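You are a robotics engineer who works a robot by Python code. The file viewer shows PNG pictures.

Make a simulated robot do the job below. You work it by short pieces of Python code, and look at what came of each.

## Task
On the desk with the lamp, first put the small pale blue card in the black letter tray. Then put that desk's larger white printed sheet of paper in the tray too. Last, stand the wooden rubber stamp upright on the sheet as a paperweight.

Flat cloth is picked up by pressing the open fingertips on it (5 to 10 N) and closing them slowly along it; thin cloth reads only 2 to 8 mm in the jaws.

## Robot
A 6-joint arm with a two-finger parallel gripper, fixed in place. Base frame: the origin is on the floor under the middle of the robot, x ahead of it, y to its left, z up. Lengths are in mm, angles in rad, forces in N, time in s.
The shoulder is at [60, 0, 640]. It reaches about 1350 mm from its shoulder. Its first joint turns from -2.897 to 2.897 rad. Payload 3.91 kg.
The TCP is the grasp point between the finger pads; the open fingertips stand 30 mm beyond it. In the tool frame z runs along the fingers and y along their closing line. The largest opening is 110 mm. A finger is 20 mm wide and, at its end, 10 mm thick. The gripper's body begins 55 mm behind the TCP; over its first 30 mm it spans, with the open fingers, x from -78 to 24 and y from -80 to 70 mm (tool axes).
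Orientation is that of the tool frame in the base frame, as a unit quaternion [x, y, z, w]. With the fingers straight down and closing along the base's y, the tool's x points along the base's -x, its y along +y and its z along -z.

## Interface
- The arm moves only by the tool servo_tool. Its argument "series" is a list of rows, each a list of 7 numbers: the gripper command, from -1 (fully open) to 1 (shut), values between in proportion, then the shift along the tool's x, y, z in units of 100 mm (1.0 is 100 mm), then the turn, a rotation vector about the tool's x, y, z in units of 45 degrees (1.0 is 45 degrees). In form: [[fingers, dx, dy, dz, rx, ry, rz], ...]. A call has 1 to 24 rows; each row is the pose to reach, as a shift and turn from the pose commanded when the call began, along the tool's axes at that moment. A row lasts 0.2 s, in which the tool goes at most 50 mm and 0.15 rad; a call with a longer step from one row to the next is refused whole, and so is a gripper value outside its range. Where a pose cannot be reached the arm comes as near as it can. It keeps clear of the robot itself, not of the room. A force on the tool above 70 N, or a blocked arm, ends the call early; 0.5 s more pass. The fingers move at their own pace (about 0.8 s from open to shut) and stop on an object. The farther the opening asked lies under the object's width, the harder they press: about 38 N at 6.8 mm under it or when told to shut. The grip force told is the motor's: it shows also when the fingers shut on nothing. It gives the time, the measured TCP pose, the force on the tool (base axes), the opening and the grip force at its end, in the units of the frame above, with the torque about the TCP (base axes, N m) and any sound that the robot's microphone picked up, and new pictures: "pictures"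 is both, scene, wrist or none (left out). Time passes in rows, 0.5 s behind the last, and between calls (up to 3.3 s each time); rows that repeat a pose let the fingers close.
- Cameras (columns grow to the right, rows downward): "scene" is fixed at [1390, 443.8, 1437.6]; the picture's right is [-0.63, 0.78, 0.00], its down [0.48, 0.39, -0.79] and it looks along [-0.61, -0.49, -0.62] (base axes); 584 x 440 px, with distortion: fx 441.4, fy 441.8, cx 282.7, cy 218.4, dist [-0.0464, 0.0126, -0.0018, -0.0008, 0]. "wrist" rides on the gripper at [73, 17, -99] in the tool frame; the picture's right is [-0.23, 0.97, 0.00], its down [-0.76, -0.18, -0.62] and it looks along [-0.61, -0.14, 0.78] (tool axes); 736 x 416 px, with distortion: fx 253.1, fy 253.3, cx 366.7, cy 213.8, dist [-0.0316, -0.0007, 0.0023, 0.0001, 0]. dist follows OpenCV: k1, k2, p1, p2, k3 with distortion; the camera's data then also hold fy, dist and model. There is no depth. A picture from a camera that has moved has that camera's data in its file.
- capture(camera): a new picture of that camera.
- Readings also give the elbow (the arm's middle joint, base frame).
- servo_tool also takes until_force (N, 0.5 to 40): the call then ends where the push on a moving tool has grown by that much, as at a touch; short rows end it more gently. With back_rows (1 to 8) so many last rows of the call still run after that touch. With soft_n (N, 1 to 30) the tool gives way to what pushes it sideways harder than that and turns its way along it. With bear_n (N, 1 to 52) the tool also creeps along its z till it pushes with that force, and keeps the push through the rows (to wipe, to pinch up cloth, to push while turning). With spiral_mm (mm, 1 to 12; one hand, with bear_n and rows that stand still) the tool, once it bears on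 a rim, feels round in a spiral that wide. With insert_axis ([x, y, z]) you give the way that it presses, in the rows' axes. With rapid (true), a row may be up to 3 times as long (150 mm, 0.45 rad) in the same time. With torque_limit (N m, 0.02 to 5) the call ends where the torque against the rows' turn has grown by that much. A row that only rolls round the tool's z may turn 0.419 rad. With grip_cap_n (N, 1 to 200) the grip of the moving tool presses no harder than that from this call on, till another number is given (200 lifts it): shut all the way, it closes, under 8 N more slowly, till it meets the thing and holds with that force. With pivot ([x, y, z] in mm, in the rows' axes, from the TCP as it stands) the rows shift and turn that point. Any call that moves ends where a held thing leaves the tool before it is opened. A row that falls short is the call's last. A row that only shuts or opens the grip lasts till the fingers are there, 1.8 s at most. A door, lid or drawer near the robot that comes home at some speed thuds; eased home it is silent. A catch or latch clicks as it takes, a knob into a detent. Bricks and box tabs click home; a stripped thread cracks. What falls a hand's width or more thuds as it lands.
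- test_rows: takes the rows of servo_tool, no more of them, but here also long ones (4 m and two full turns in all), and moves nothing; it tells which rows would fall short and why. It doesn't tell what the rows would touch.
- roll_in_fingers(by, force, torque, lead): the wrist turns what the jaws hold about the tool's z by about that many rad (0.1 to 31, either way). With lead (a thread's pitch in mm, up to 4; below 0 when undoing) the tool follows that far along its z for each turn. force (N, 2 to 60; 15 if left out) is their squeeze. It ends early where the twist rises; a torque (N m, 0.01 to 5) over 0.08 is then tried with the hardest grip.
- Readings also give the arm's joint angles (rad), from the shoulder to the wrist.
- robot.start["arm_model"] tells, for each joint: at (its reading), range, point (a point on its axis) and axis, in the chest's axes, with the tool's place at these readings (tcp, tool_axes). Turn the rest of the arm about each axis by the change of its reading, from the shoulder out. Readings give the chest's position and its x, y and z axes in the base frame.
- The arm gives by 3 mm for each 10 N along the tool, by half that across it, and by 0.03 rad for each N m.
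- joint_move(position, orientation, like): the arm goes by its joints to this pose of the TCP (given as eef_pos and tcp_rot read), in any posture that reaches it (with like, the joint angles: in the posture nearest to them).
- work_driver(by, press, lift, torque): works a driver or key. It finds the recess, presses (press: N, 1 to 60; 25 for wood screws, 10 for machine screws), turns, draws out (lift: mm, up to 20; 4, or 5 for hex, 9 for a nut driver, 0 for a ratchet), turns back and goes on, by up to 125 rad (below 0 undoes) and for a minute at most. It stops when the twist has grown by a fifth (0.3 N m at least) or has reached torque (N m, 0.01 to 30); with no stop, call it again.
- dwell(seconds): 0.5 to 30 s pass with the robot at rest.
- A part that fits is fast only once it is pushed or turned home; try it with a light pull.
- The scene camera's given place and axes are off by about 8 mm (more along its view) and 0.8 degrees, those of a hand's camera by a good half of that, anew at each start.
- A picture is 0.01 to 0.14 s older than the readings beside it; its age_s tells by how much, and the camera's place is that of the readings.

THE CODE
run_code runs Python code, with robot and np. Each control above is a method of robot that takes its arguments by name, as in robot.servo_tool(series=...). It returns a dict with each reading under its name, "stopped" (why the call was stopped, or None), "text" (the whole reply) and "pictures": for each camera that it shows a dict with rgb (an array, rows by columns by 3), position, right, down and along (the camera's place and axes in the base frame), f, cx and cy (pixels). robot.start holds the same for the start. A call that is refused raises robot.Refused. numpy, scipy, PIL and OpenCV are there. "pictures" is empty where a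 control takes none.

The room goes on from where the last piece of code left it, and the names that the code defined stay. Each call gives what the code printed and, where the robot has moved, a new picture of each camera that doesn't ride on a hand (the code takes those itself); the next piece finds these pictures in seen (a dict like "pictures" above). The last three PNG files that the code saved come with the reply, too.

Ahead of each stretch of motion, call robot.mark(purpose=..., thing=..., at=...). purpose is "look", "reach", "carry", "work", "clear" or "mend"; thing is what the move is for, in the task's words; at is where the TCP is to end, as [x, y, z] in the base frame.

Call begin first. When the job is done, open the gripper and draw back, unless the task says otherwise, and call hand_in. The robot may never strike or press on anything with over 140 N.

Request:
begin()

```text
The code runs in /workdir/runs/start0.
time: 0.0
eef_pos: [543.2, -75.6, 1028.6]
tcp_rot: [-0.001, 1.0, 0.0, 0.0]
force: [0.8, 0.3, 1.2]
torque: [0.01, 0.02, -0.01]
width: 110.2
gripper_force: 0.0
joint angles: [0.155, -0.183, 0.0, 1.831, 0.0, 1.492, -0.155]
elbow: [-3.1, 10.9, 1230.8]
chest position: [60.8, 0.8, 639.7]
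chest axes: [[1.0, 0.0, -0.0021], [0.0, 1.0, 0.0002], [0.0021, -0.0002, 1.0]]
at 0 s; pictures: scene
```

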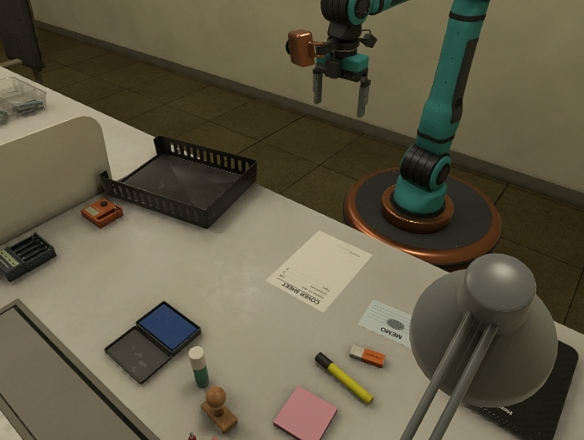

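```python
import numpy as np, cv2
from PIL import Image
print(robot.start.keys())
print(robot.start['arm_model'])
s=robot.capture(camera='scene'); w=robot.capture(camera='wrist')
print(s.keys()); print(s['text']); print(w['text'])
S0=s['pictures']['scene']; W0=w['pictures']['wrist']
for p in (S0,W0): print({k:v for k,v in p.items() if k!='rgb'})
Image.fromarray(S0['rgb']).resize((584*3,440*3),Image.BICUBIC).save('s0.png')
Image.fromarray(W0['rgb']).resize((736*2,416*2),Image.BICUBIC).save('w0.png')
```

```text
dict_keys(['stopped', 'text', 'time', 'eef_pos', 'tcp_rot', 'force', 'torque', 'width', 'gripper_force', 'joint angles', 'elbow', 'chest position', 'chest axes', 'pictures', 'arm_model'])
{'at': [0.15586, -0.18309, 0.0, 1.83068, 0.00017, 1.49278, -0.15586], 'range': [[-2.86234, 2.86234], [-1.46608, 2.05949], [0.0, 0.0], [0.03491, 2.56563], [-2.86234, 2.86234], [-2.00713, 2.00713], [-3.00197, 3.00197]], 'point': [[-1.0, 0.1, -149.3], [-1.4, 0.1, 0.7], [-33.7, 5.2, 175.5], [-64.3, 9.9, 591.8], [111.6, -17.7, 624.9], [478.2, -75.3, 597.1], [478.4, -75.4, 527.1]], 'axis': [[0.0021, -0.0002, -1.0], [0.1553, 0.9879, 0.0001], [0.0, 0.0, 0.0], [0.1553, 0.9879, 0.0001], [0.9851, -0.1548, -0.0747], [0.1553, 0.9879, 0.0003], [0.0033, -0.0002, -1.0]], 'slides': [False, False, False, False, False, False, False], 'tcp': [478.9, -75.4, 392.1], 'tool_axes': [[-1.0, 0.0001, -0.0033], [0.0001, 1.0, -0.0002], [0.0033, -0.0002, -1.0]]}
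dict_keys(['stopped', 'text', 'taken', 'pictures'])
taken
taken
{'position': array([1390. ,  443.8, 1437.6]), 'right': array([-0.6258,  0.78  ,  0.    ]), 'down': array([ 0.4829,  0.3875, -0.7852]), 'along': array([-0.6125, -0.4914, -0.6192]), 'f': 441.4, 'cx': 282.7, 'cy': 218.4, 'fy': 441.8, 'dist': array([-0.0464,  0.0126, -0.0018, -0.0008,  0.    ]), 'model': 'radial', 'age_s': 0.041}
{'position': array([ 469.4,  -57.7, 1126.9]), 'right': array([ 2.279e-01,  9.737e-01, -1.000e-04]), 'down': array([ 0.7619, -0.1782,  0.6226]), 'along': array([ 0.6062, -0.1419, -0.7825]), 'f': 253.1, 'cx': 366.7, 'cy': 213.8, 'fy': 253.3, 'dist': array([-0.0316, -0.0007,  0.0023,  0.0001,  0.    ]), 'model': 'radial', 'age_s': 0.024}
at 0 s; pictures: s0.png, w0.png
```

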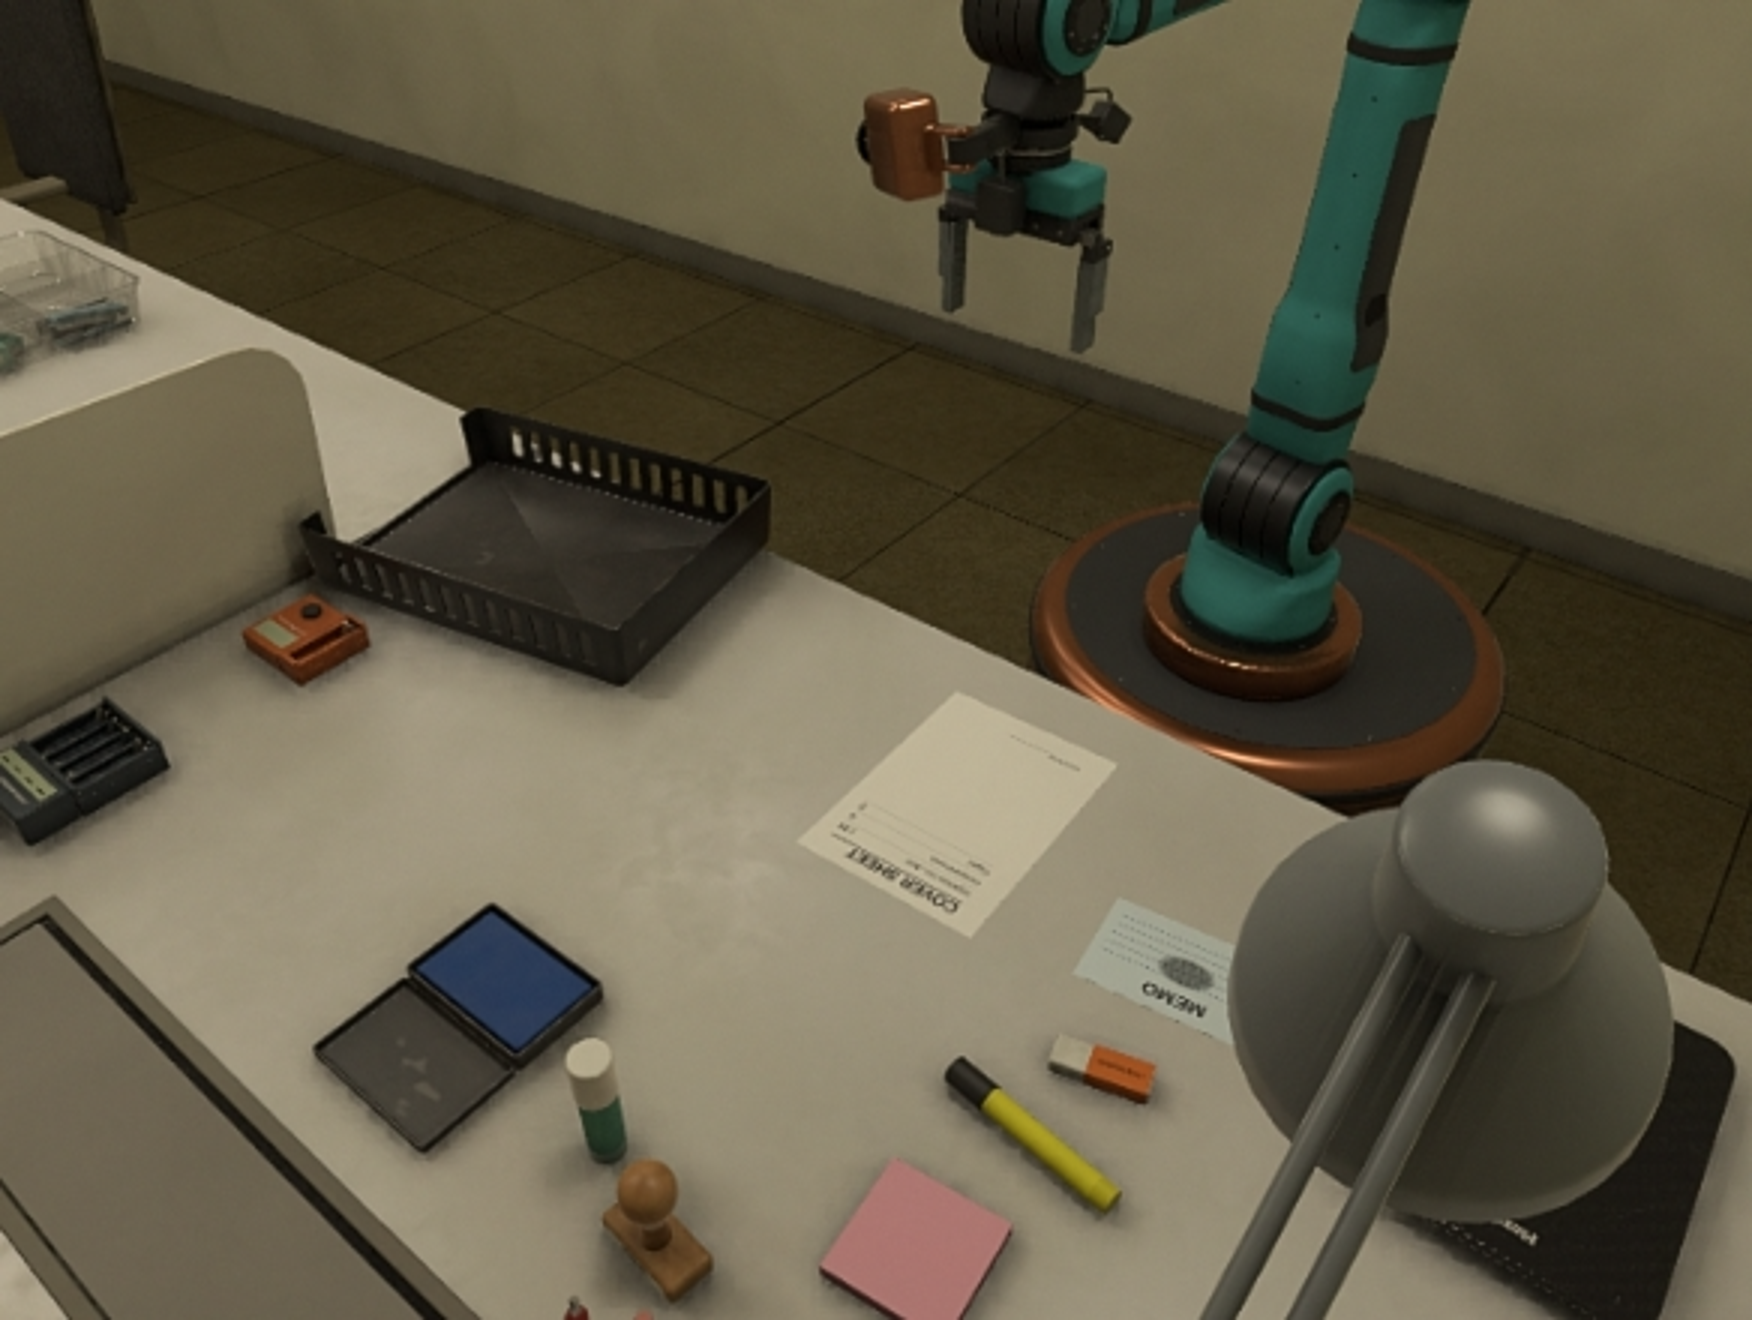

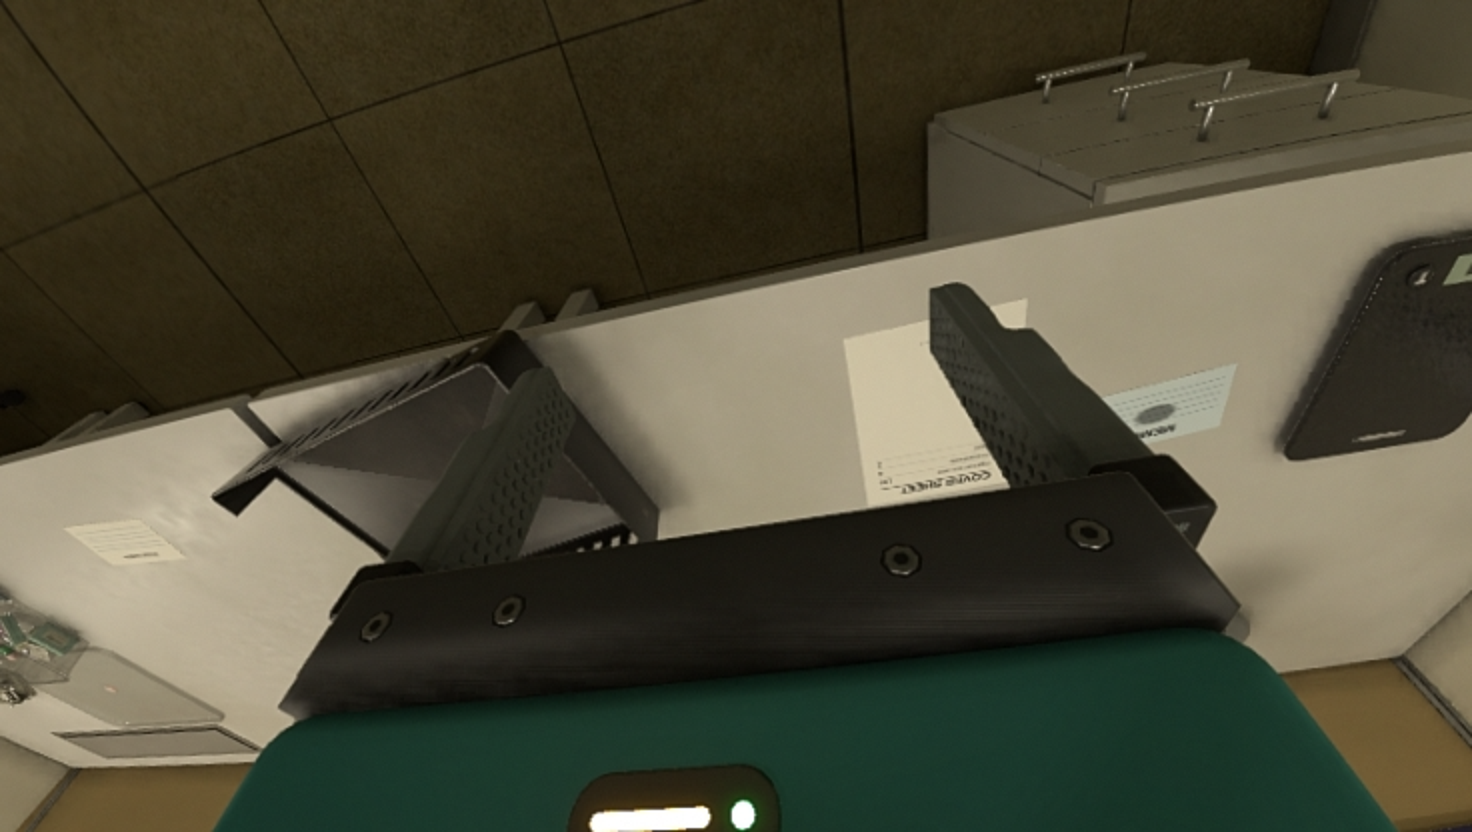

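```python
def crop(p,x0,y0,x1,y1,k,name,gain=1.0,grid=True):
    im=p['rgb'][y0:y1,x0:x1].astype(float)*gain
    im=cv2.resize(np.clip(im,0,255).astype(np.uint8),None,fx=k,fy=k,interpolation=cv2.INTER_CUBIC)
    if grid:
        for x in range((x0+9)//10*10,x1,10):
            X=int((x-x0+0.5)*k); cv2.line(im,(X,0),(X,8),(255,0,0),1)
            if x%20==0: cv2.putText(im,str(x),(X-12,20),0,0.4,(255,0,0),1)
        for y in range((y0+9)//10*10,y1,10):
            Y=int((y-y0+0.5)*k); cv2.line(im,(0,Y),(8,Y),(255,0,0),1)
            if y%20==0: cv2.putText(im,str(y),(10,Y+4),0,0.4,(255,0,0),1)
    Image.fromarray(im).save(name)
def Kof(p): return np.array([[p['f'],0,p['cx']],[0,p.get('fy',p['f']),p['cy']],[0,0,1.]])
def ray(p,u,v):
    xy=cv2.undistortPoints(np.array([[[u,v]]],float),Kof(p),np.array(p['dist'],float))[0,0]
    d=xy[0]*np.array(p['right'])+xy[1]*np.array(p['down'])+np.array(p['along'])
    return np.array(p['position'],float),d/np.linalg.norm(d)
def onz(p,u,v,z):
    o,d=ray(p,u,v); return o+d*(z-o[2])/d[2]
def proj(p,X):
    X=np.atleast_2d(X)-p['position']
    C=np.stack([X@p['right'],X@p['down'],X@p['along']],1)
    return cv2.projectPoints(C,np.zeros(3),np.zeros(3),Kof(p),np.array(p['dist'],float))[0][:,0]
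def tri(obs):
    A=np.zeros((3,3));b=np.zeros(3);rs=[]
    for p,u,v in obs:
        o,d=ray(p,u,v);M=np.eye(3)-np.outer(d,d);A+=M;b+=M@o;rs.append((o,M))
    X=np.linalg.solve(A,b);return X,[round(float(np.linalg.norm(M@(X-o))),1) for o,M in rs]
np.set_printoptions(precision=1,suppress=True)
crop(S0,250,215,430,365,8,'a.png',1.3)
crop(W0,400,120,660,270,6,'b.png',1.3)
crop(S0,85,120,275,240,8,'c.png',2.0)
for a,b in [((957,692),(844,339)),((1116,765),(1027,298)),((1118,898),None),((1073,973),None)]:
    if b: print(tri([(S0,a[0]/3-.33,a[1]/3-.33),(W0,b[0]/2-.25,b[1]/2-.25)]))
```

```text
(array([689.4, -10.6, 746.6]), [4.2, 4.2])
(array([685.6, 136.7, 746.8]), [2.9, 2.9])
at 0 s; pictures: a.png, b.png, c.png
```

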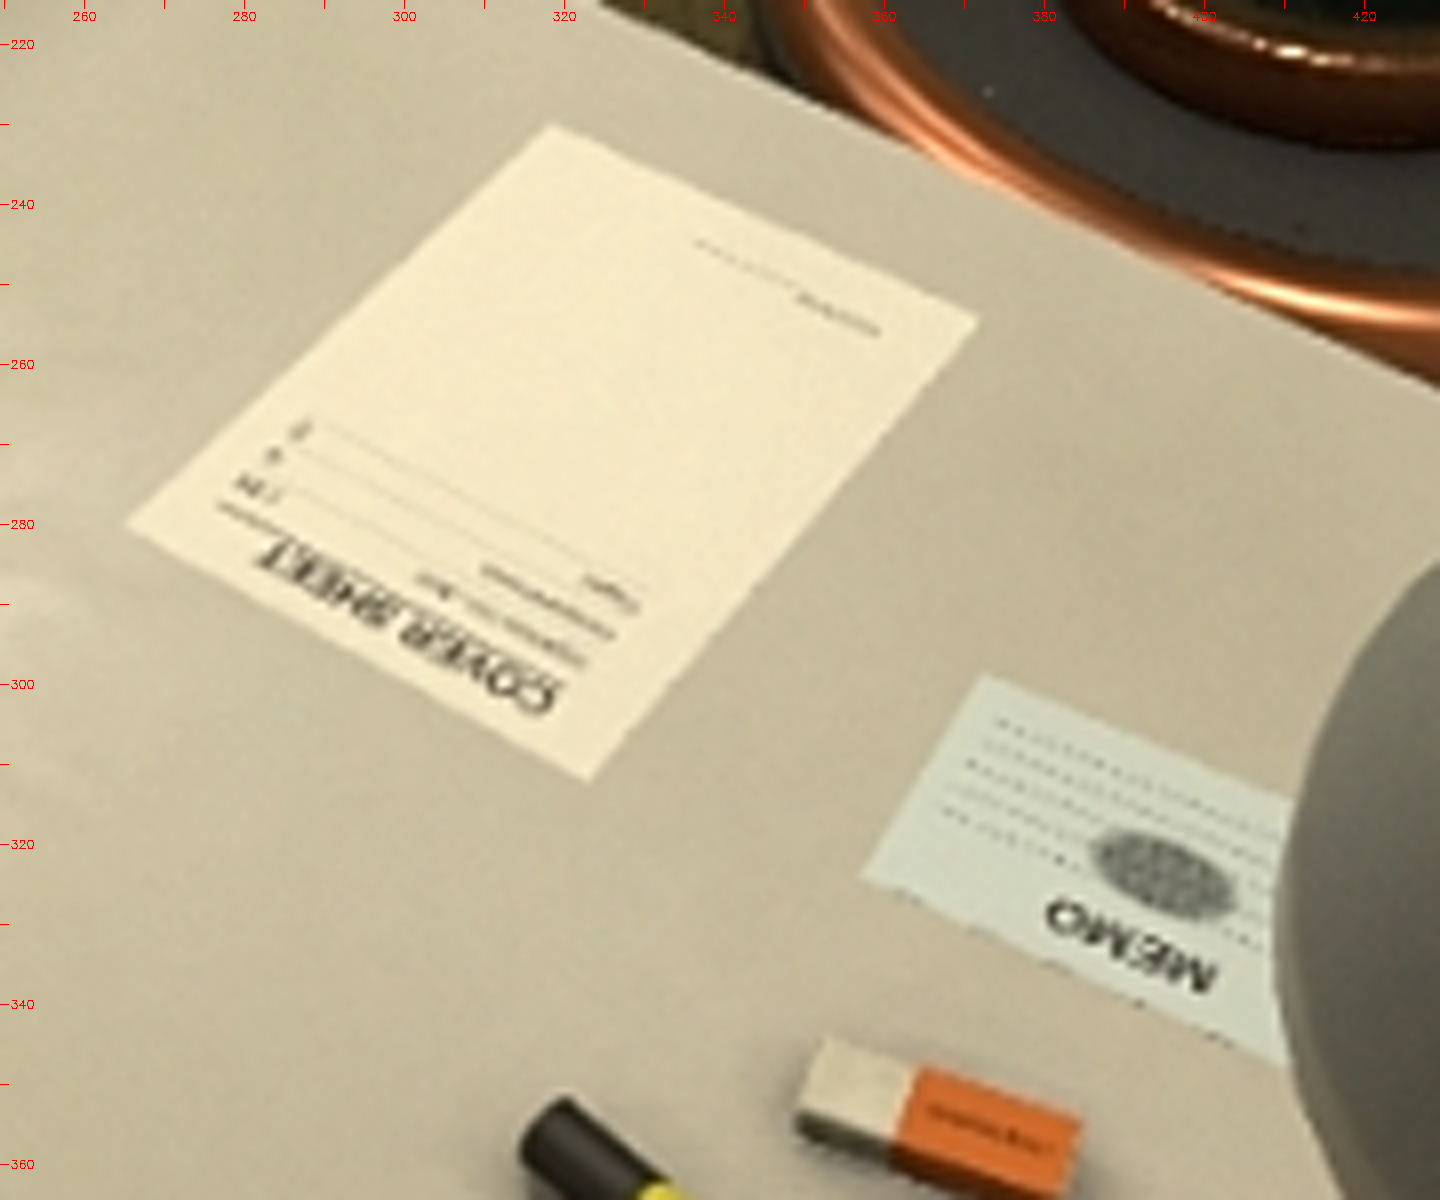

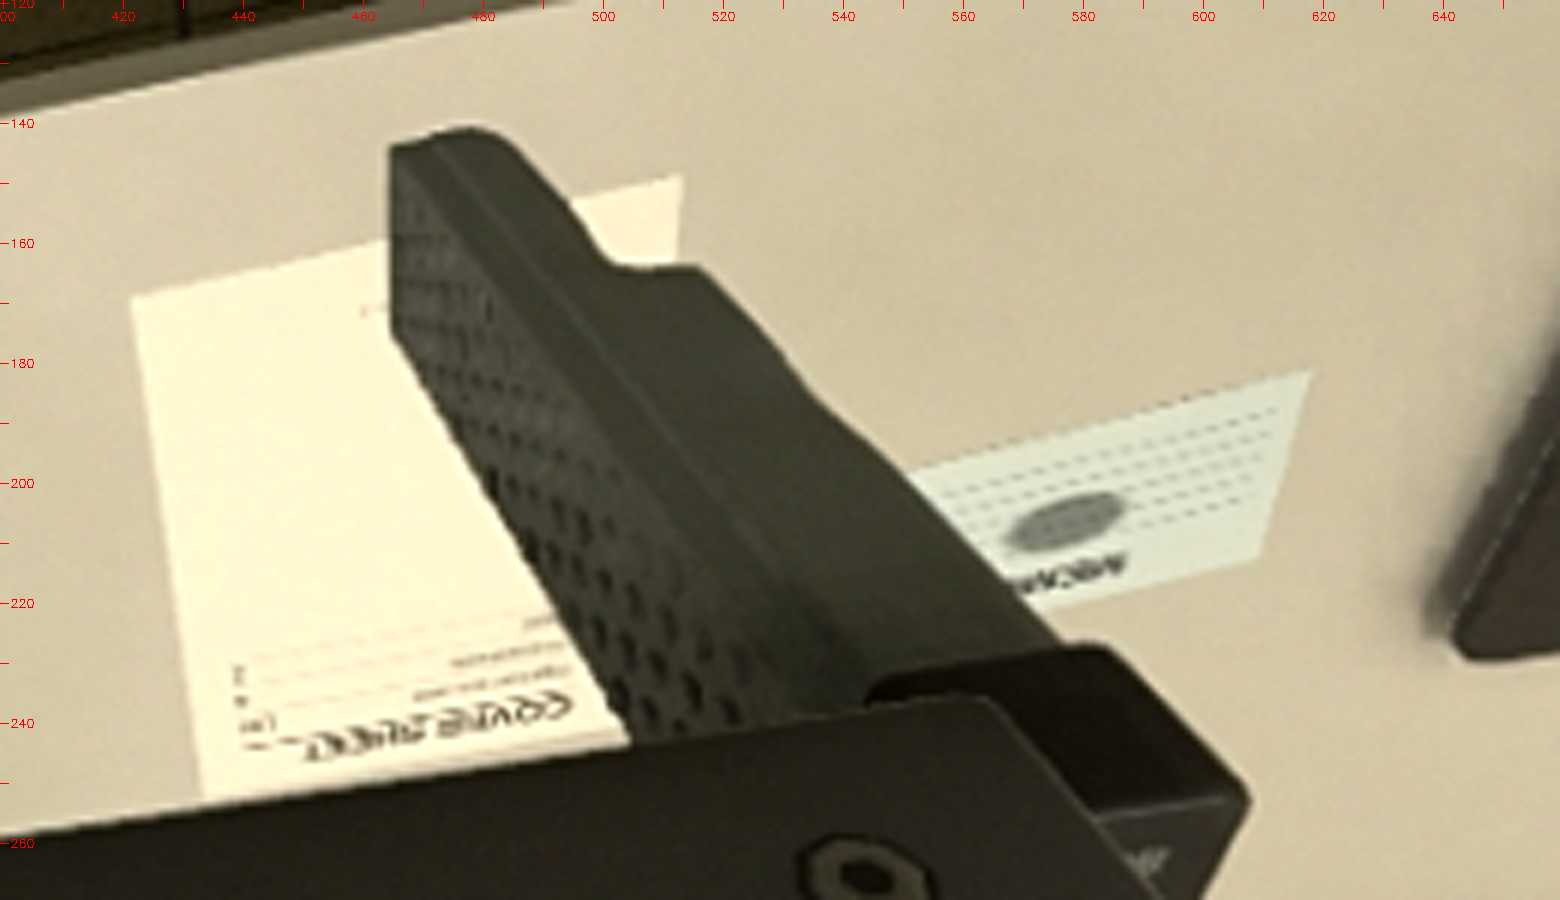

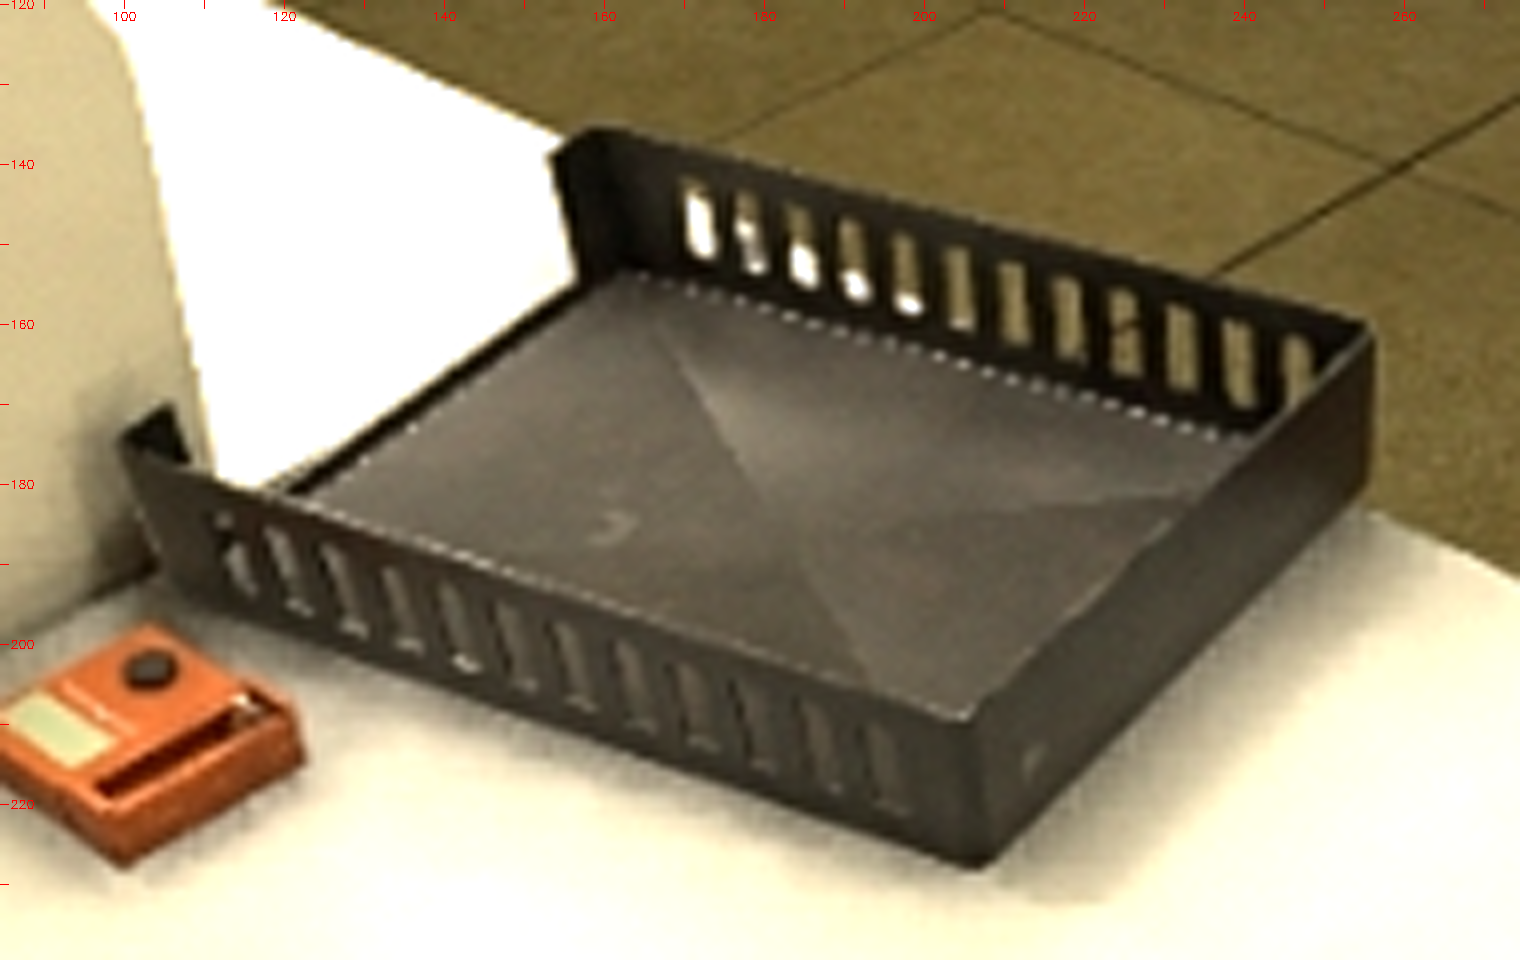

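```python
def cp(x0,y0,k,X,Y): return (x0+X/k-0.5,y0+Y/k-0.5)
Z=747
sh_s=[cp(250,215,8,*q) for q in [(551,121),(981,318),(591,783),(122,523)]]
cd_s=[cp(250,215,8,*q) for q in [(986,672),(860,878),(1293,801),(1285,1063)]]
sh_w=[cp(400,120,6,*q) for q in [(130,297),(683,174),(204,797)]]
cd_w=[cp(400,120,6,*q) for q in [(1313,369),(1260,559),(905,473),(1035,612)]]
for n,p,L in [('sheet s',S0,sh_s),('sheet w',W0,sh_w),('card s',S0,cd_s),('card w',W0,cd_w)]:
    print(n,[onz(p,*q,Z) for q in L])
print('edge s',[onz(S0,*cp(250,215,8,*q),Z) for q in [(598,0),(1440,393)]],onz(S0,*cp(85,120,8,1520,582),Z),onz(S0,1752/3,1003/3,Z))
print('edge w',[onz(W0,u/2,v/2,Z) for u,v in [(1470,152),(1100,218),(800,286),(560,331),(250,402)]])
# tray
tr={'nearL top':((1373,322),(514,331)),'farL top':((968,720),(658,509)),'nearR top':((590,126),(212,496)),'nearR lip':((547,155),(238,517))}
for k,(a,b) in tr.items(): print(k,tri([(S0,*cp(85,120,8,*a)),(W0,b[0]/2-.25,b[1]/2-.25)]))
print('tray top',[onz(S0,*cp(85,120,8,*q),Z+62) for q in [(1373,322),(968,720),(115,437),(590,126)]])
print('tray bot',[onz(S0,*cp(85,120,8,*q),Z) for q in [(1368,500),(983,872),(165,590)]])
for n,q in [('stamp',(657,1255)),('glue',(608,1152)),('eraser',(1100,1080)),('marker',(955,1075)),('marker',(1110,1200)),('ink',(500,990)),('pink',(915,1250)),('orange',(305,650)),('divider',(320,570))]:
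    print(n,onz(S0,q[0]/3,q[1]/3,Z))
for z in (950,1000,1050,1100,1150,1200): print('lamp',z,onz(S0,1450/3,1010/3,z),np.linalg.norm(onz(S0,1230/3,990/3,z)-onz(S0,1672/3,1030/3,z)))
crop(S0,170,330,270,440,10,'a.png',1.3)
crop(W0,80,140,360,300,5,'b.png',1.8)
crop(W0,440,0,736,360,4,'c.png',1.3)
```

```text
sheet s [array([686.8,  -8.3, 747. ]), array([682. , 139.2, 747. ]), array([892.1, 148.5, 747. ]), array([897.4,  -0.8, 747. ])]
sheet w [array([690.6, -15.2, 747. ]), array([686.3, 133.9, 747. ]), array([901.6,  -8.8, 747. ])]
card s [array([798.6, 207.4, 747. ]), array([875.7, 216.6, 747. ]), array([788.2, 288.9, 747. ]), array([860.4, 322.2, 747. ])]
card w [array([792. , 330.2, 747. ]), array([868.5, 340. , 747. ]), array([805. , 214.3, 747. ]), array([875.8, 270.5, 747. ])]
edge s [array([627.9, -31.4, 747. ]), array([628.5, 256.2, 747. ])] [ 631.  -193.8  747. ] [625.4 576.1 747. ]
edge w [array([634.9, 447.1, 747. ]), array([632.8, 180.7, 747. ]), array([636.9, -43.1, 747. ]), array([ 630. , -244.3,  747. ]), array([ 627.5, -566.3,  747. ])]
nearL top (array([ 605.7, -266. ,  800.6]), [13.8, 13.8])
farL top (array([ 833.8, -232.3,  778.9]), [12.8, 12.8])
nearR top (array([ 683. , -611.2,  806.3]), [1.2, 1.2])
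nearR lip (array([ 710.1, -602.7,  809.3]), [2.4, 2.4])
tray top [array([ 610.1, -276.2,  809. ]), array([ 855.9, -218.5,  809. ]), array([ 926.1, -553.9,  809. ]), array([ 687.2, -604.3,  809. ])]
tray bot [array([ 625.7, -267.8,  747. ]), array([ 854.1, -223.5,  747. ]), array([ 925.1, -553.1,  747. ])]
stamp [1178.4  142.2  747. ]
glue [1152.4   76.6  747. ]
eraser [934.  272.5 747. ]
marker [985.5 202.1 747. ]
marker [998.  316.7 747. ]
ink [1116.7  -61.3  747. ]
pink [1089.   248.8  747. ]
orange [ 991.2 -469.2  747. ]
divider [ 913.3 -563.4  747. ]
lamp 950 [939.3 428.4 950. ] 194.89785305471491
lamp 1000 [ 985.5  430.  1000. ] 174.9124292386039
lamp 1050 [1031.7  431.6 1050. ] 154.9270054224928
lamp 1100 [1077.9  433.2 1100. ] 134.94158160638176
lamp 1150 [1124.2  434.7 1150. ] 114.95615779027068
lamp 1200 [1170.4  436.3 1200. ] 94.97073397415964
at 0 s; pictures: a.png, b.png, c.png
```

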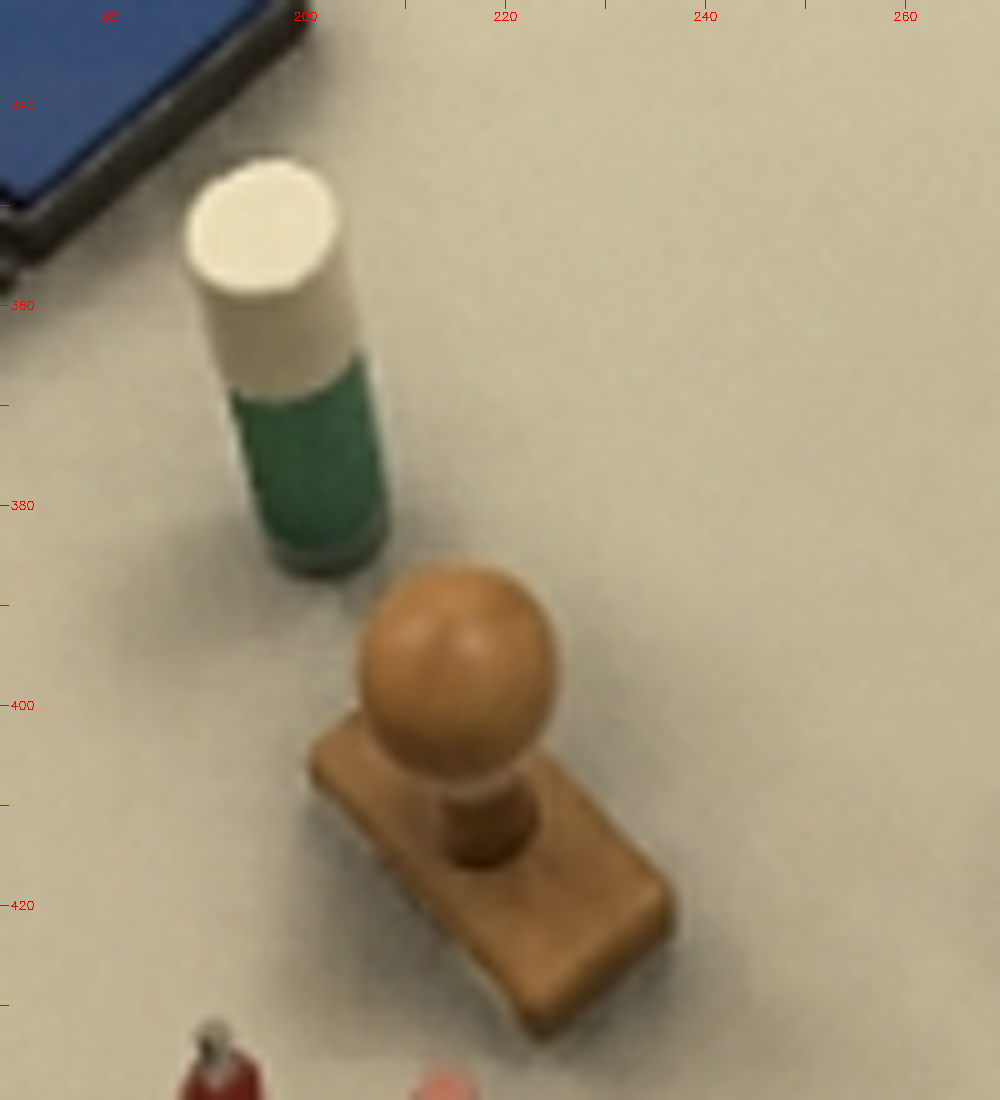

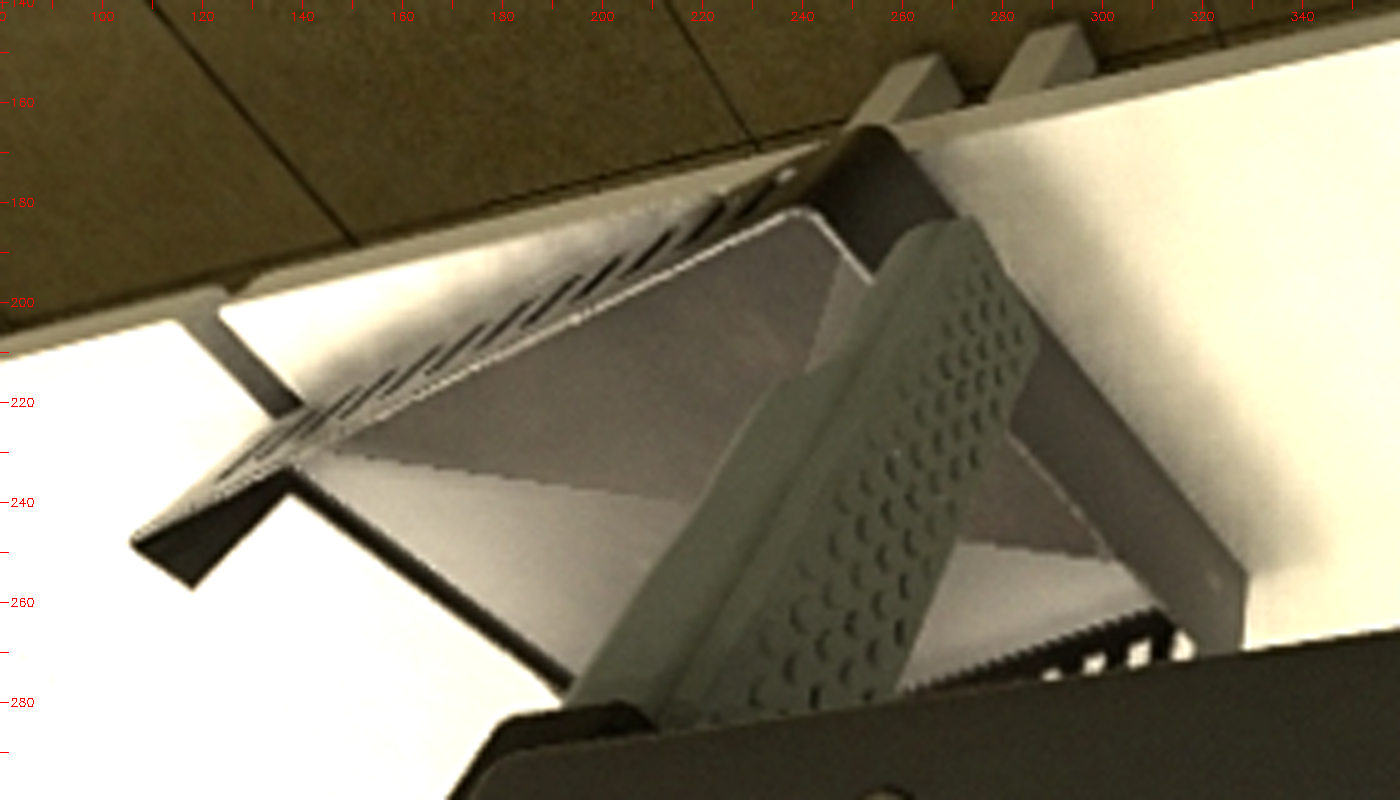

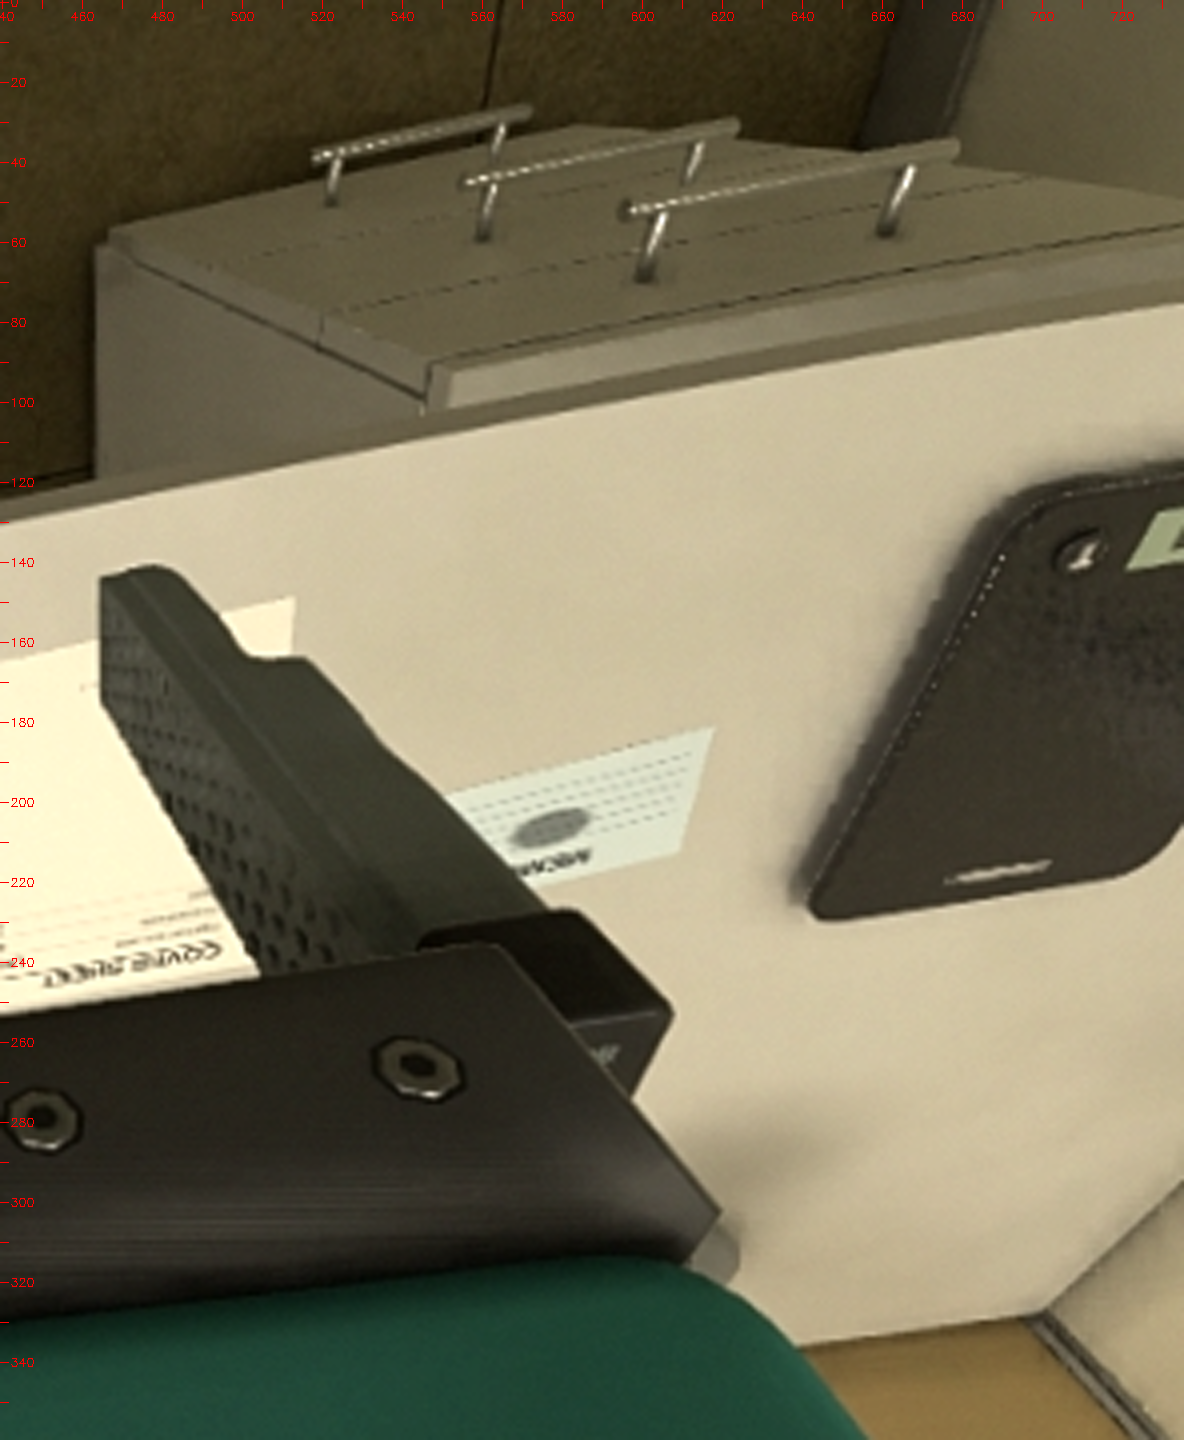

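```python
from scipy.spatial.transform import Rotation as Rot, Slerp
from scipy.optimize import least_squares
am=robot.start['arm_model']; CH=np.array(robot.start['chest position']); CA=np.array(robot.start['chest axes']).T
q0=np.array(am['at']); PT=np.array(am['point']); AX=np.array(am['axis']); RNG=np.array(am['range'])
J=[0,1,3,4,5,6]
def fk(q,pts=False):
    R=np.eye(3);t=np.zeros(3);P=[]
    for i in J:
        P.append(CH+CA@(R@PT[i]+t))
        Ri=Rot.from_rotvec(AX[i]/np.linalg.norm(AX[i])*(q[i]-q0[i])).as_matrix()
        t=t+R@(PT[i]-Ri@PT[i]); R=R@Ri
    p=CH+CA@(R@np.array(am['tcp'])+t); Rt=CA@R@np.array(am['tool_axes']).T
    return (p,Rt,P) if pts else (p,Rt)
def ik(p,R,qi):
    def f(x):
        q=np.zeros(7);q[J]=x;pp,RR=fk(q)
        return np.r_[(pp-p)/200,Rot.from_matrix(RR@R.T).as_rotvec()]
    r=least_squares(f,np.array(qi)[J]);q=np.zeros(7);q[J]=r.x
    return q,r.cost
def ori(yaw,pitch,roll=0):
    # tool z: azimuth yaw, pitch below horizontal; tool +y is the lower finger
    a,b=np.radians(yaw),np.radians(pitch)
    z=np.array([np.cos(a)*np.cos(b),np.sin(a)*np.cos(b),-np.sin(b)])
    x=np.array([np.sin(a),-np.cos(a),0]); y=np.cross(z,x)
    return np.stack([x,y,z],1)@Rot.from_rotvec([0,0,np.radians(roll)]).as_matrix()
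np.set_printoptions(precision=2,suppress=True)
print(fk(q0)); print(ori(-90,90)); print(ori(0,90))
def show(path,q=q0,n=6):
    p,R=fk(q)
    for (p1,R1) in path:
        sl=Slerp([0,1],Rot.from_matrix([R,R1]))
        for t in np.linspace(0,1,n+1)[1:]:
            q,c=ik(p+(np.array(p1)-p)*t,sl(t).as_matrix(),q)
            bad=[i for i in J if not RNG[i,0]<=q[i]<=RNG[i,1]]
            print(np.round(p+(np.array(p1)-p)*t),q[J],'BAD' if bad or c>1e-6 else '',bad or '')
        p,R=np.array(p1,float),R1; print()
    return q
q=show([((835,250,777),ori(-83,90)),((672,250,777),ori(0,90)),((560,250,790),ori(0,10)),((590,250,752),ori(0,10))])
# pedestal
for zb in (0,40):
    b=onz(W0,466,58,zb); print('ped bottom',b)
    for z in (550,600,650,700): print(z,onz(W0,547,90,z),onz(W0,596,52,z-80))
print('cam in scene',proj(S0,W0['position'])*3, 'tips',proj(S0,[[543,-135.6,998.6],[543,-15.6,998.6]])*3)
for z in (1120,1150,1180): print('copper',onz(S0,900/3,145/3,z))
print('lamp base',onz(W0,620,315,760))
crop(S0,270,0,400,130,9,'a.png',1.8)
```

```text
(array([ 540.52,  -74.68, 1030.78]), array([[-1.,  0.,  0.],
       [ 0.,  1.,  0.],
       [-0., -0., -1.]]))
[[-1. -0.  0.]
 [-0.  1. -0.]
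 [ 0. -0. -1.]]
[[ 0. -1.  0.]
 [-1.  0.  0.]
 [ 0. -0. -1.]]
[590. -21. 988.] [ 0.04 -0.11  1.84  0.    1.41 -0.06]  
[639.  34. 946.] [-0.06 -0.02  1.82 -0.    1.33  0.02]  
[688.  88. 904.] [-0.14  0.09  1.78 -0.    1.27  0.08]  
[737. 142. 862.] [-0.21  0.2   1.73 -0.    1.22  0.12]  
[786. 196. 819.] [-0.26  0.32  1.64 -0.    1.18  0.16]  
[835. 250. 777.] [-0.31  0.44  1.54 -0.    1.16  0.19]  

[808. 250. 777.] [-0.32  0.4   1.6  -0.    1.14 -0.04]  
[781. 250. 777.] [-0.33  0.36  1.67 -0.    1.12 -0.27]  
[754. 250. 777.] [-0.34  0.32  1.72 -0.    1.1  -0.5 ]  
[726. 250. 777.] [-0.36  0.28  1.78 -0.    1.08 -0.73]  
[699. 250. 777.] [-0.37  0.24  1.84 -0.    1.07 -0.96]  
[672. 250. 777.] [-0.39  0.2   1.89 -0.    1.05 -1.18]  

[653. 250. 779.] [-0.43  0.11  2.01 -0.13  0.81 -1.06]  
[635. 250. 781.] [-0.48  0.03  2.13 -0.38  0.59 -0.82]  
[616. 250. 784.] [-0.53 -0.03  2.25 -0.87  0.44 -0.33]  
[597. 250. 786.] [-0.59 -0.07  2.36 -1.55  0.46  0.36]  
[579. 250. 788.] [-0.65 -0.07  2.45 -2.01  0.66  0.83]  
[560. 250. 790.] [-0.69 -0.04  2.54 -2.24  0.93  1.07]  

[565. 250. 784.] [-0.69 -0.02  2.53 -2.26  0.94  1.09]  
[570. 250. 777.] [-0.68 -0.01  2.53 -2.28  0.95  1.11]  
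[575. 250. 771.] [-0.67  0.01  2.53 -2.29  0.95  1.13]  
[580. 250. 765.] [-0.66  0.03  2.53 -2.31  0.96  1.14]  
[585. 250. 758.] [-0.66  0.05  2.52 -2.33  0.97  1.16]  
[590. 250. 752.] [-0.65  0.07  2.52 -2.34  0.98  1.18]  

ped bottom [678.58 287.99   0.  ]
550 [673.91 290.15 550.  ] [638.61 436.2  470.  ]
600 [656.18 260.   600.  ] [625.73 398.61 520.  ]
650 [638.46 229.85 650.  ] [612.85 361.01 570.  ]
700 [620.73 199.7  700.  ] [599.97 323.42 620.  ]
ped bottom [671.16 275.72  40.  ]
550 [673.91 290.15 550.  ] [638.61 436.2  470.  ]
600 [656.18 260.   600.  ] [625.73 398.61 520.  ]
650 [638.46 229.85 650.  ] [612.85 361.01 570.  ]
700 [620.73 199.7  700.  ] [599.97 323.42 620.  ]
cam in scene [[1090.38  136.48]] tips [[ 943.96  299.97]
 [1071.01  340.02]]
copper [ 560.57 -170.66 1120.  ]
copper [ 638.91 -112.62 1150.  ]
copper [ 717.26  -54.58 1180.  ]
lamp base [1277.37  499.24  760.  ]
at 0 s; pictures: a.png
```

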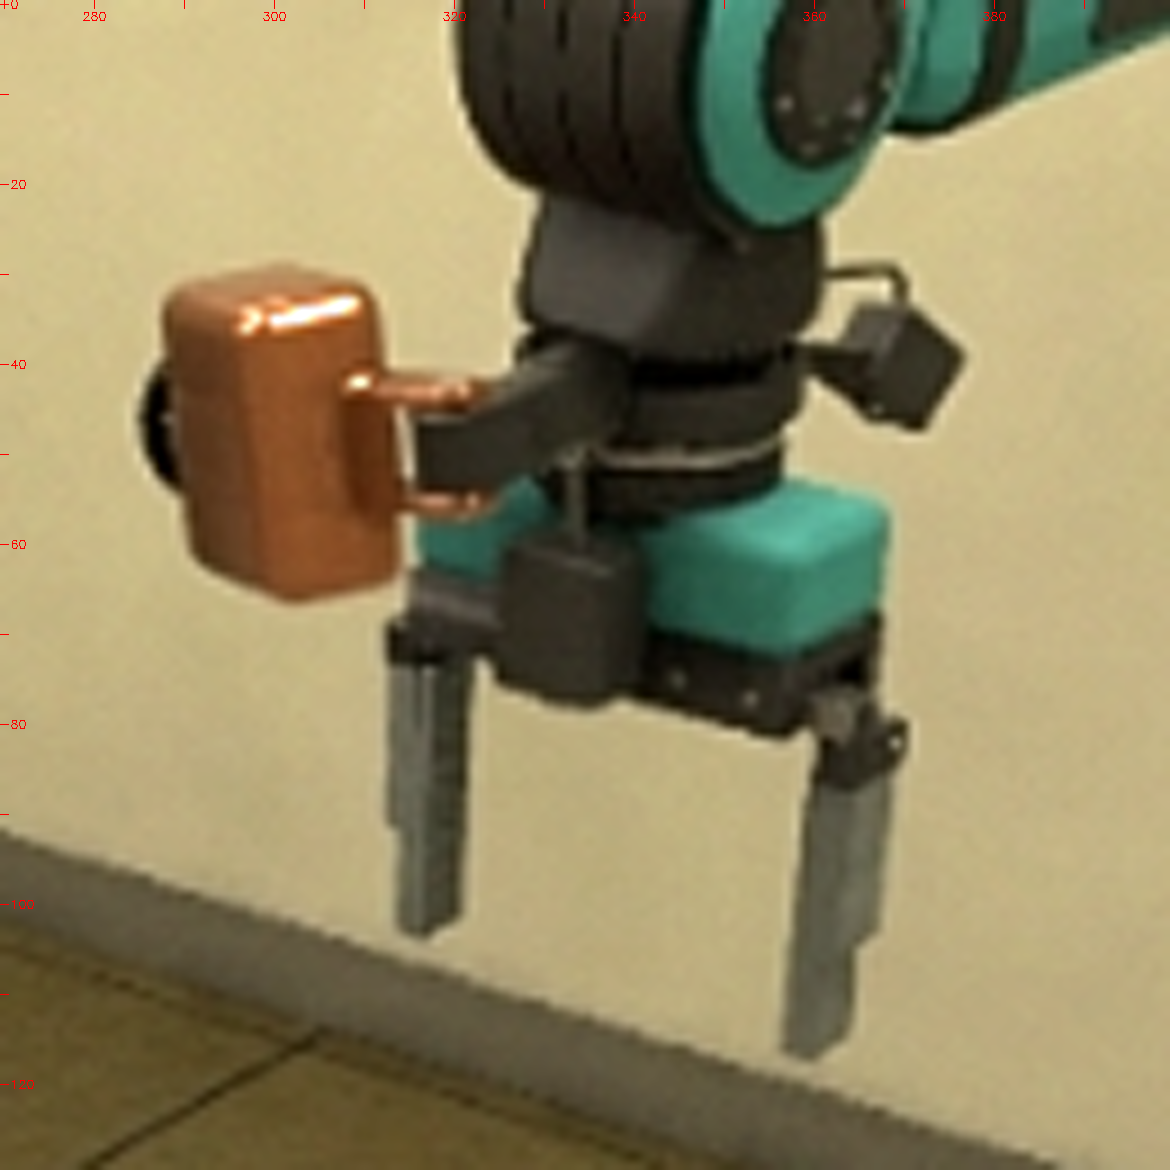

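```python
from scipy.interpolate import PchipInterpolator
ST={'r':robot.start,'g':-1.0}
def pose(r=None):
    r=r or ST['r']; return np.array(r['eef_pos'],float),Rot.from_quat(r['tcp_rot']).as_matrix()
def gw(w): return float(np.clip(1-2*w/110,-1,1))
def plan(wps,v=42,om=0.13,ease=2.0,start=None):
    # wps: (pos,R,grip) ; a smooth path through them, eased at both ends
    p0,R0=start or pose()
    P=[p0]+[np.array(w[0],float) for w in wps]; Rs=[R0]+[w[1] for w in wps]; G=[ST['g']]+[w[2] for w in wps]
    s=[0]
    for i in range(len(wps)):
        s.append(s[-1]+max(np.linalg.norm(P[i+1]-P[i])/v,Rot.from_matrix(Rs[i].T@Rs[i+1]).magnitude()/om,0.3))
    s=np.array(s); RV=np.array([Rot.from_matrix(R0.T@R).as_rotvec() for R in Rs])
    f=PchipInterpolator(s,np.c_[np.array(P),RV,G]) if len(s)>2 else (lambda t:np.array([np.interp(t,s,c) for c in np.c_[np.array(P),RV,G].T]).T)
    t=np.linspace(0,s[-1],600); Y=f(t)
    d=np.maximum(np.linalg.norm(np.diff(Y[:,:3],axis=0),axis=1)/v,np.linalg.norm(np.diff(Y[:,3:6],axis=0),axis=1)/om)+1e-6
    L=np.r_[0,np.cumsum(d)]; n=int(np.ceil(L[-1]+ease)); e=min(ease,n/2)
    tt=np.linspace(0,n,n*20+1); vel=np.minimum(1,np.minimum(tt,n-tt)/max(e,1e-6)+1e-6); u=np.r_[0,np.cumsum((vel[1:]+vel[:-1])/2)]; u=u/u[-1]*L[-1]
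    Y=f(np.interp(u[20::20],L,t))
    return [(y[:3],R0@Rot.from_rotvec(y[3:6]).as_matrix(),float(np.clip(y[6],-1,1))) for y in Y]
def torows(pl,p0,R0):
    return [[g,*(R0.T@(p-p0)/100),*(Rot.from_matrix(R0.T@R).as_rotvec()/(np.pi/4))] for p,R,g in pl]
def rep(r):
    p,R=pose(r); z=R[:,2]
    print('t',r['time'],'pos',p,'z',z,'y',R[:,1],'F',r['force'],'T',r['torque'],'w',r['width'],'gf',r['gripper_force'],'q',np.array(r['joint angles'])[J],'stopped',r['stopped'])
def run(pl,pictures='both',start=None,**kw):
    p0,R0=start or pose(); nc=int(np.ceil(len(pl)/24)); k=int(np.ceil(len(pl)/nc))
    for i in range(0,len(pl),k):
        part=pl[i:i+k]
        r=robot.servo_tool(series=[[float(x) for x in row] for row in torows(part,p0,R0)],pictures=pictures if i+k>=len(pl) else 'none',**kw)
        ST['r']=r; ST['g']=part[-1][2]; rep(r)
        if r['stopped']: print(r['text']); break
        p0,R0=part[-1][0],part[-1][1]
    return r
def check(pl,q=None,every=2):
    q=np.array(ST['r']['joint angles']) if q is None else q; print(len(pl),'rows'); mx=0
    for i,(p,R,g) in enumerate(pl):
        q1,c=ik(p,R,q); mx=max(mx,np.abs(q1-q).max()); q=q1
        bad=[j for j in J if not RNG[j,0]<=q[j]<=RNG[j,1]]
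        if i%every==0 or i==len(pl)-1 or bad: print(i,np.round(p),round(g,2),q[J],'BAD' if bad or c>1e-6 else '')
    print('max joint step',mx); return q
def savew(r,name='w.png',k=2,gain=1.2):
    p=r['pictures']['wrist']; crop(p,0,0,736,416,k,name,gain,grid=False); return p
pl=plan([((760,190,915),ori(-85,90),gw(50)),((828,250,835),ori(-83,90),gw(36))])
check(pl)
robot.mark(purpose='reach',thing='small pale blue card',at=[828,250,778])
r=run(pl); W1=savew(r); S1=r['pictures']['scene']; print(r['text'])
```

```text
14 rows
0 [ 549.  -67. 1028.] -0.97 [ 0.14 -0.17  1.82 -0.    1.49 -0.14] 
2 [ 590.  -10. 1019.] -0.73 [ 0.02 -0.11  1.78 -0.    1.47 -0.04] 
4 [638.  52. 999.] -0.48 [-0.09 -0.02  1.73 -0.    1.43  0.05] 
6 [686. 110. 970.] -0.24 [-0.17  0.07  1.68 -0.    1.39  0.12] 
8 [735. 164. 934.] -0.02 [-0.24  0.18  1.61 -0.    1.35  0.16] 
10 [784. 213. 892.] 0.19 [-0.28  0.29  1.54 -0.    1.31  0.19] 
12 [823. 246. 842.] 0.33 [-0.31  0.39  1.5  -0.    1.26  0.19] 
13 [828. 250. 835.] 0.35 [-0.31  0.4   1.49 -0.    1.25  0.19] 
max joint step 0.06478070248036898
t 4.4 pos [827.8 250.1 837.1] z [-0. -0. -1.] y [-0.12  0.99 -0.  ] F [-0.3, 0.0, 0.2] T [0.0, -0.01, -0.01] w 35.8 gf 0.0 q [-0.31  0.39  1.49  0.    1.26  0.2 ] stopped None
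time: 4.4
eef_pos: [827.8, 250.1, 837.1]
tcp_rot: [-0.059, 0.998, -0.001, -0.001]
force: [-0.3, 0.0, 0.2]
torque: [0.0, -0.01, -0.01]
width: 35.8
gripper_force: 0.0
joint angles: [-0.314, 0.391, 0.0, 1.492, 0.0, 1.258, 0.197]
elbow: [314.1, 83.3, 1171.4]
joints allow a turn about the tool's z of: [2.793, -3.142]
chest position: [62.5, 0.5, 639.4]
chest axes: [[1.0, 0.0, -0.0047], [0.0, 1.0, -0.0012], [0.0047, 0.0012, 1.0]]
at 4 s; pictures: scene, w.png
```

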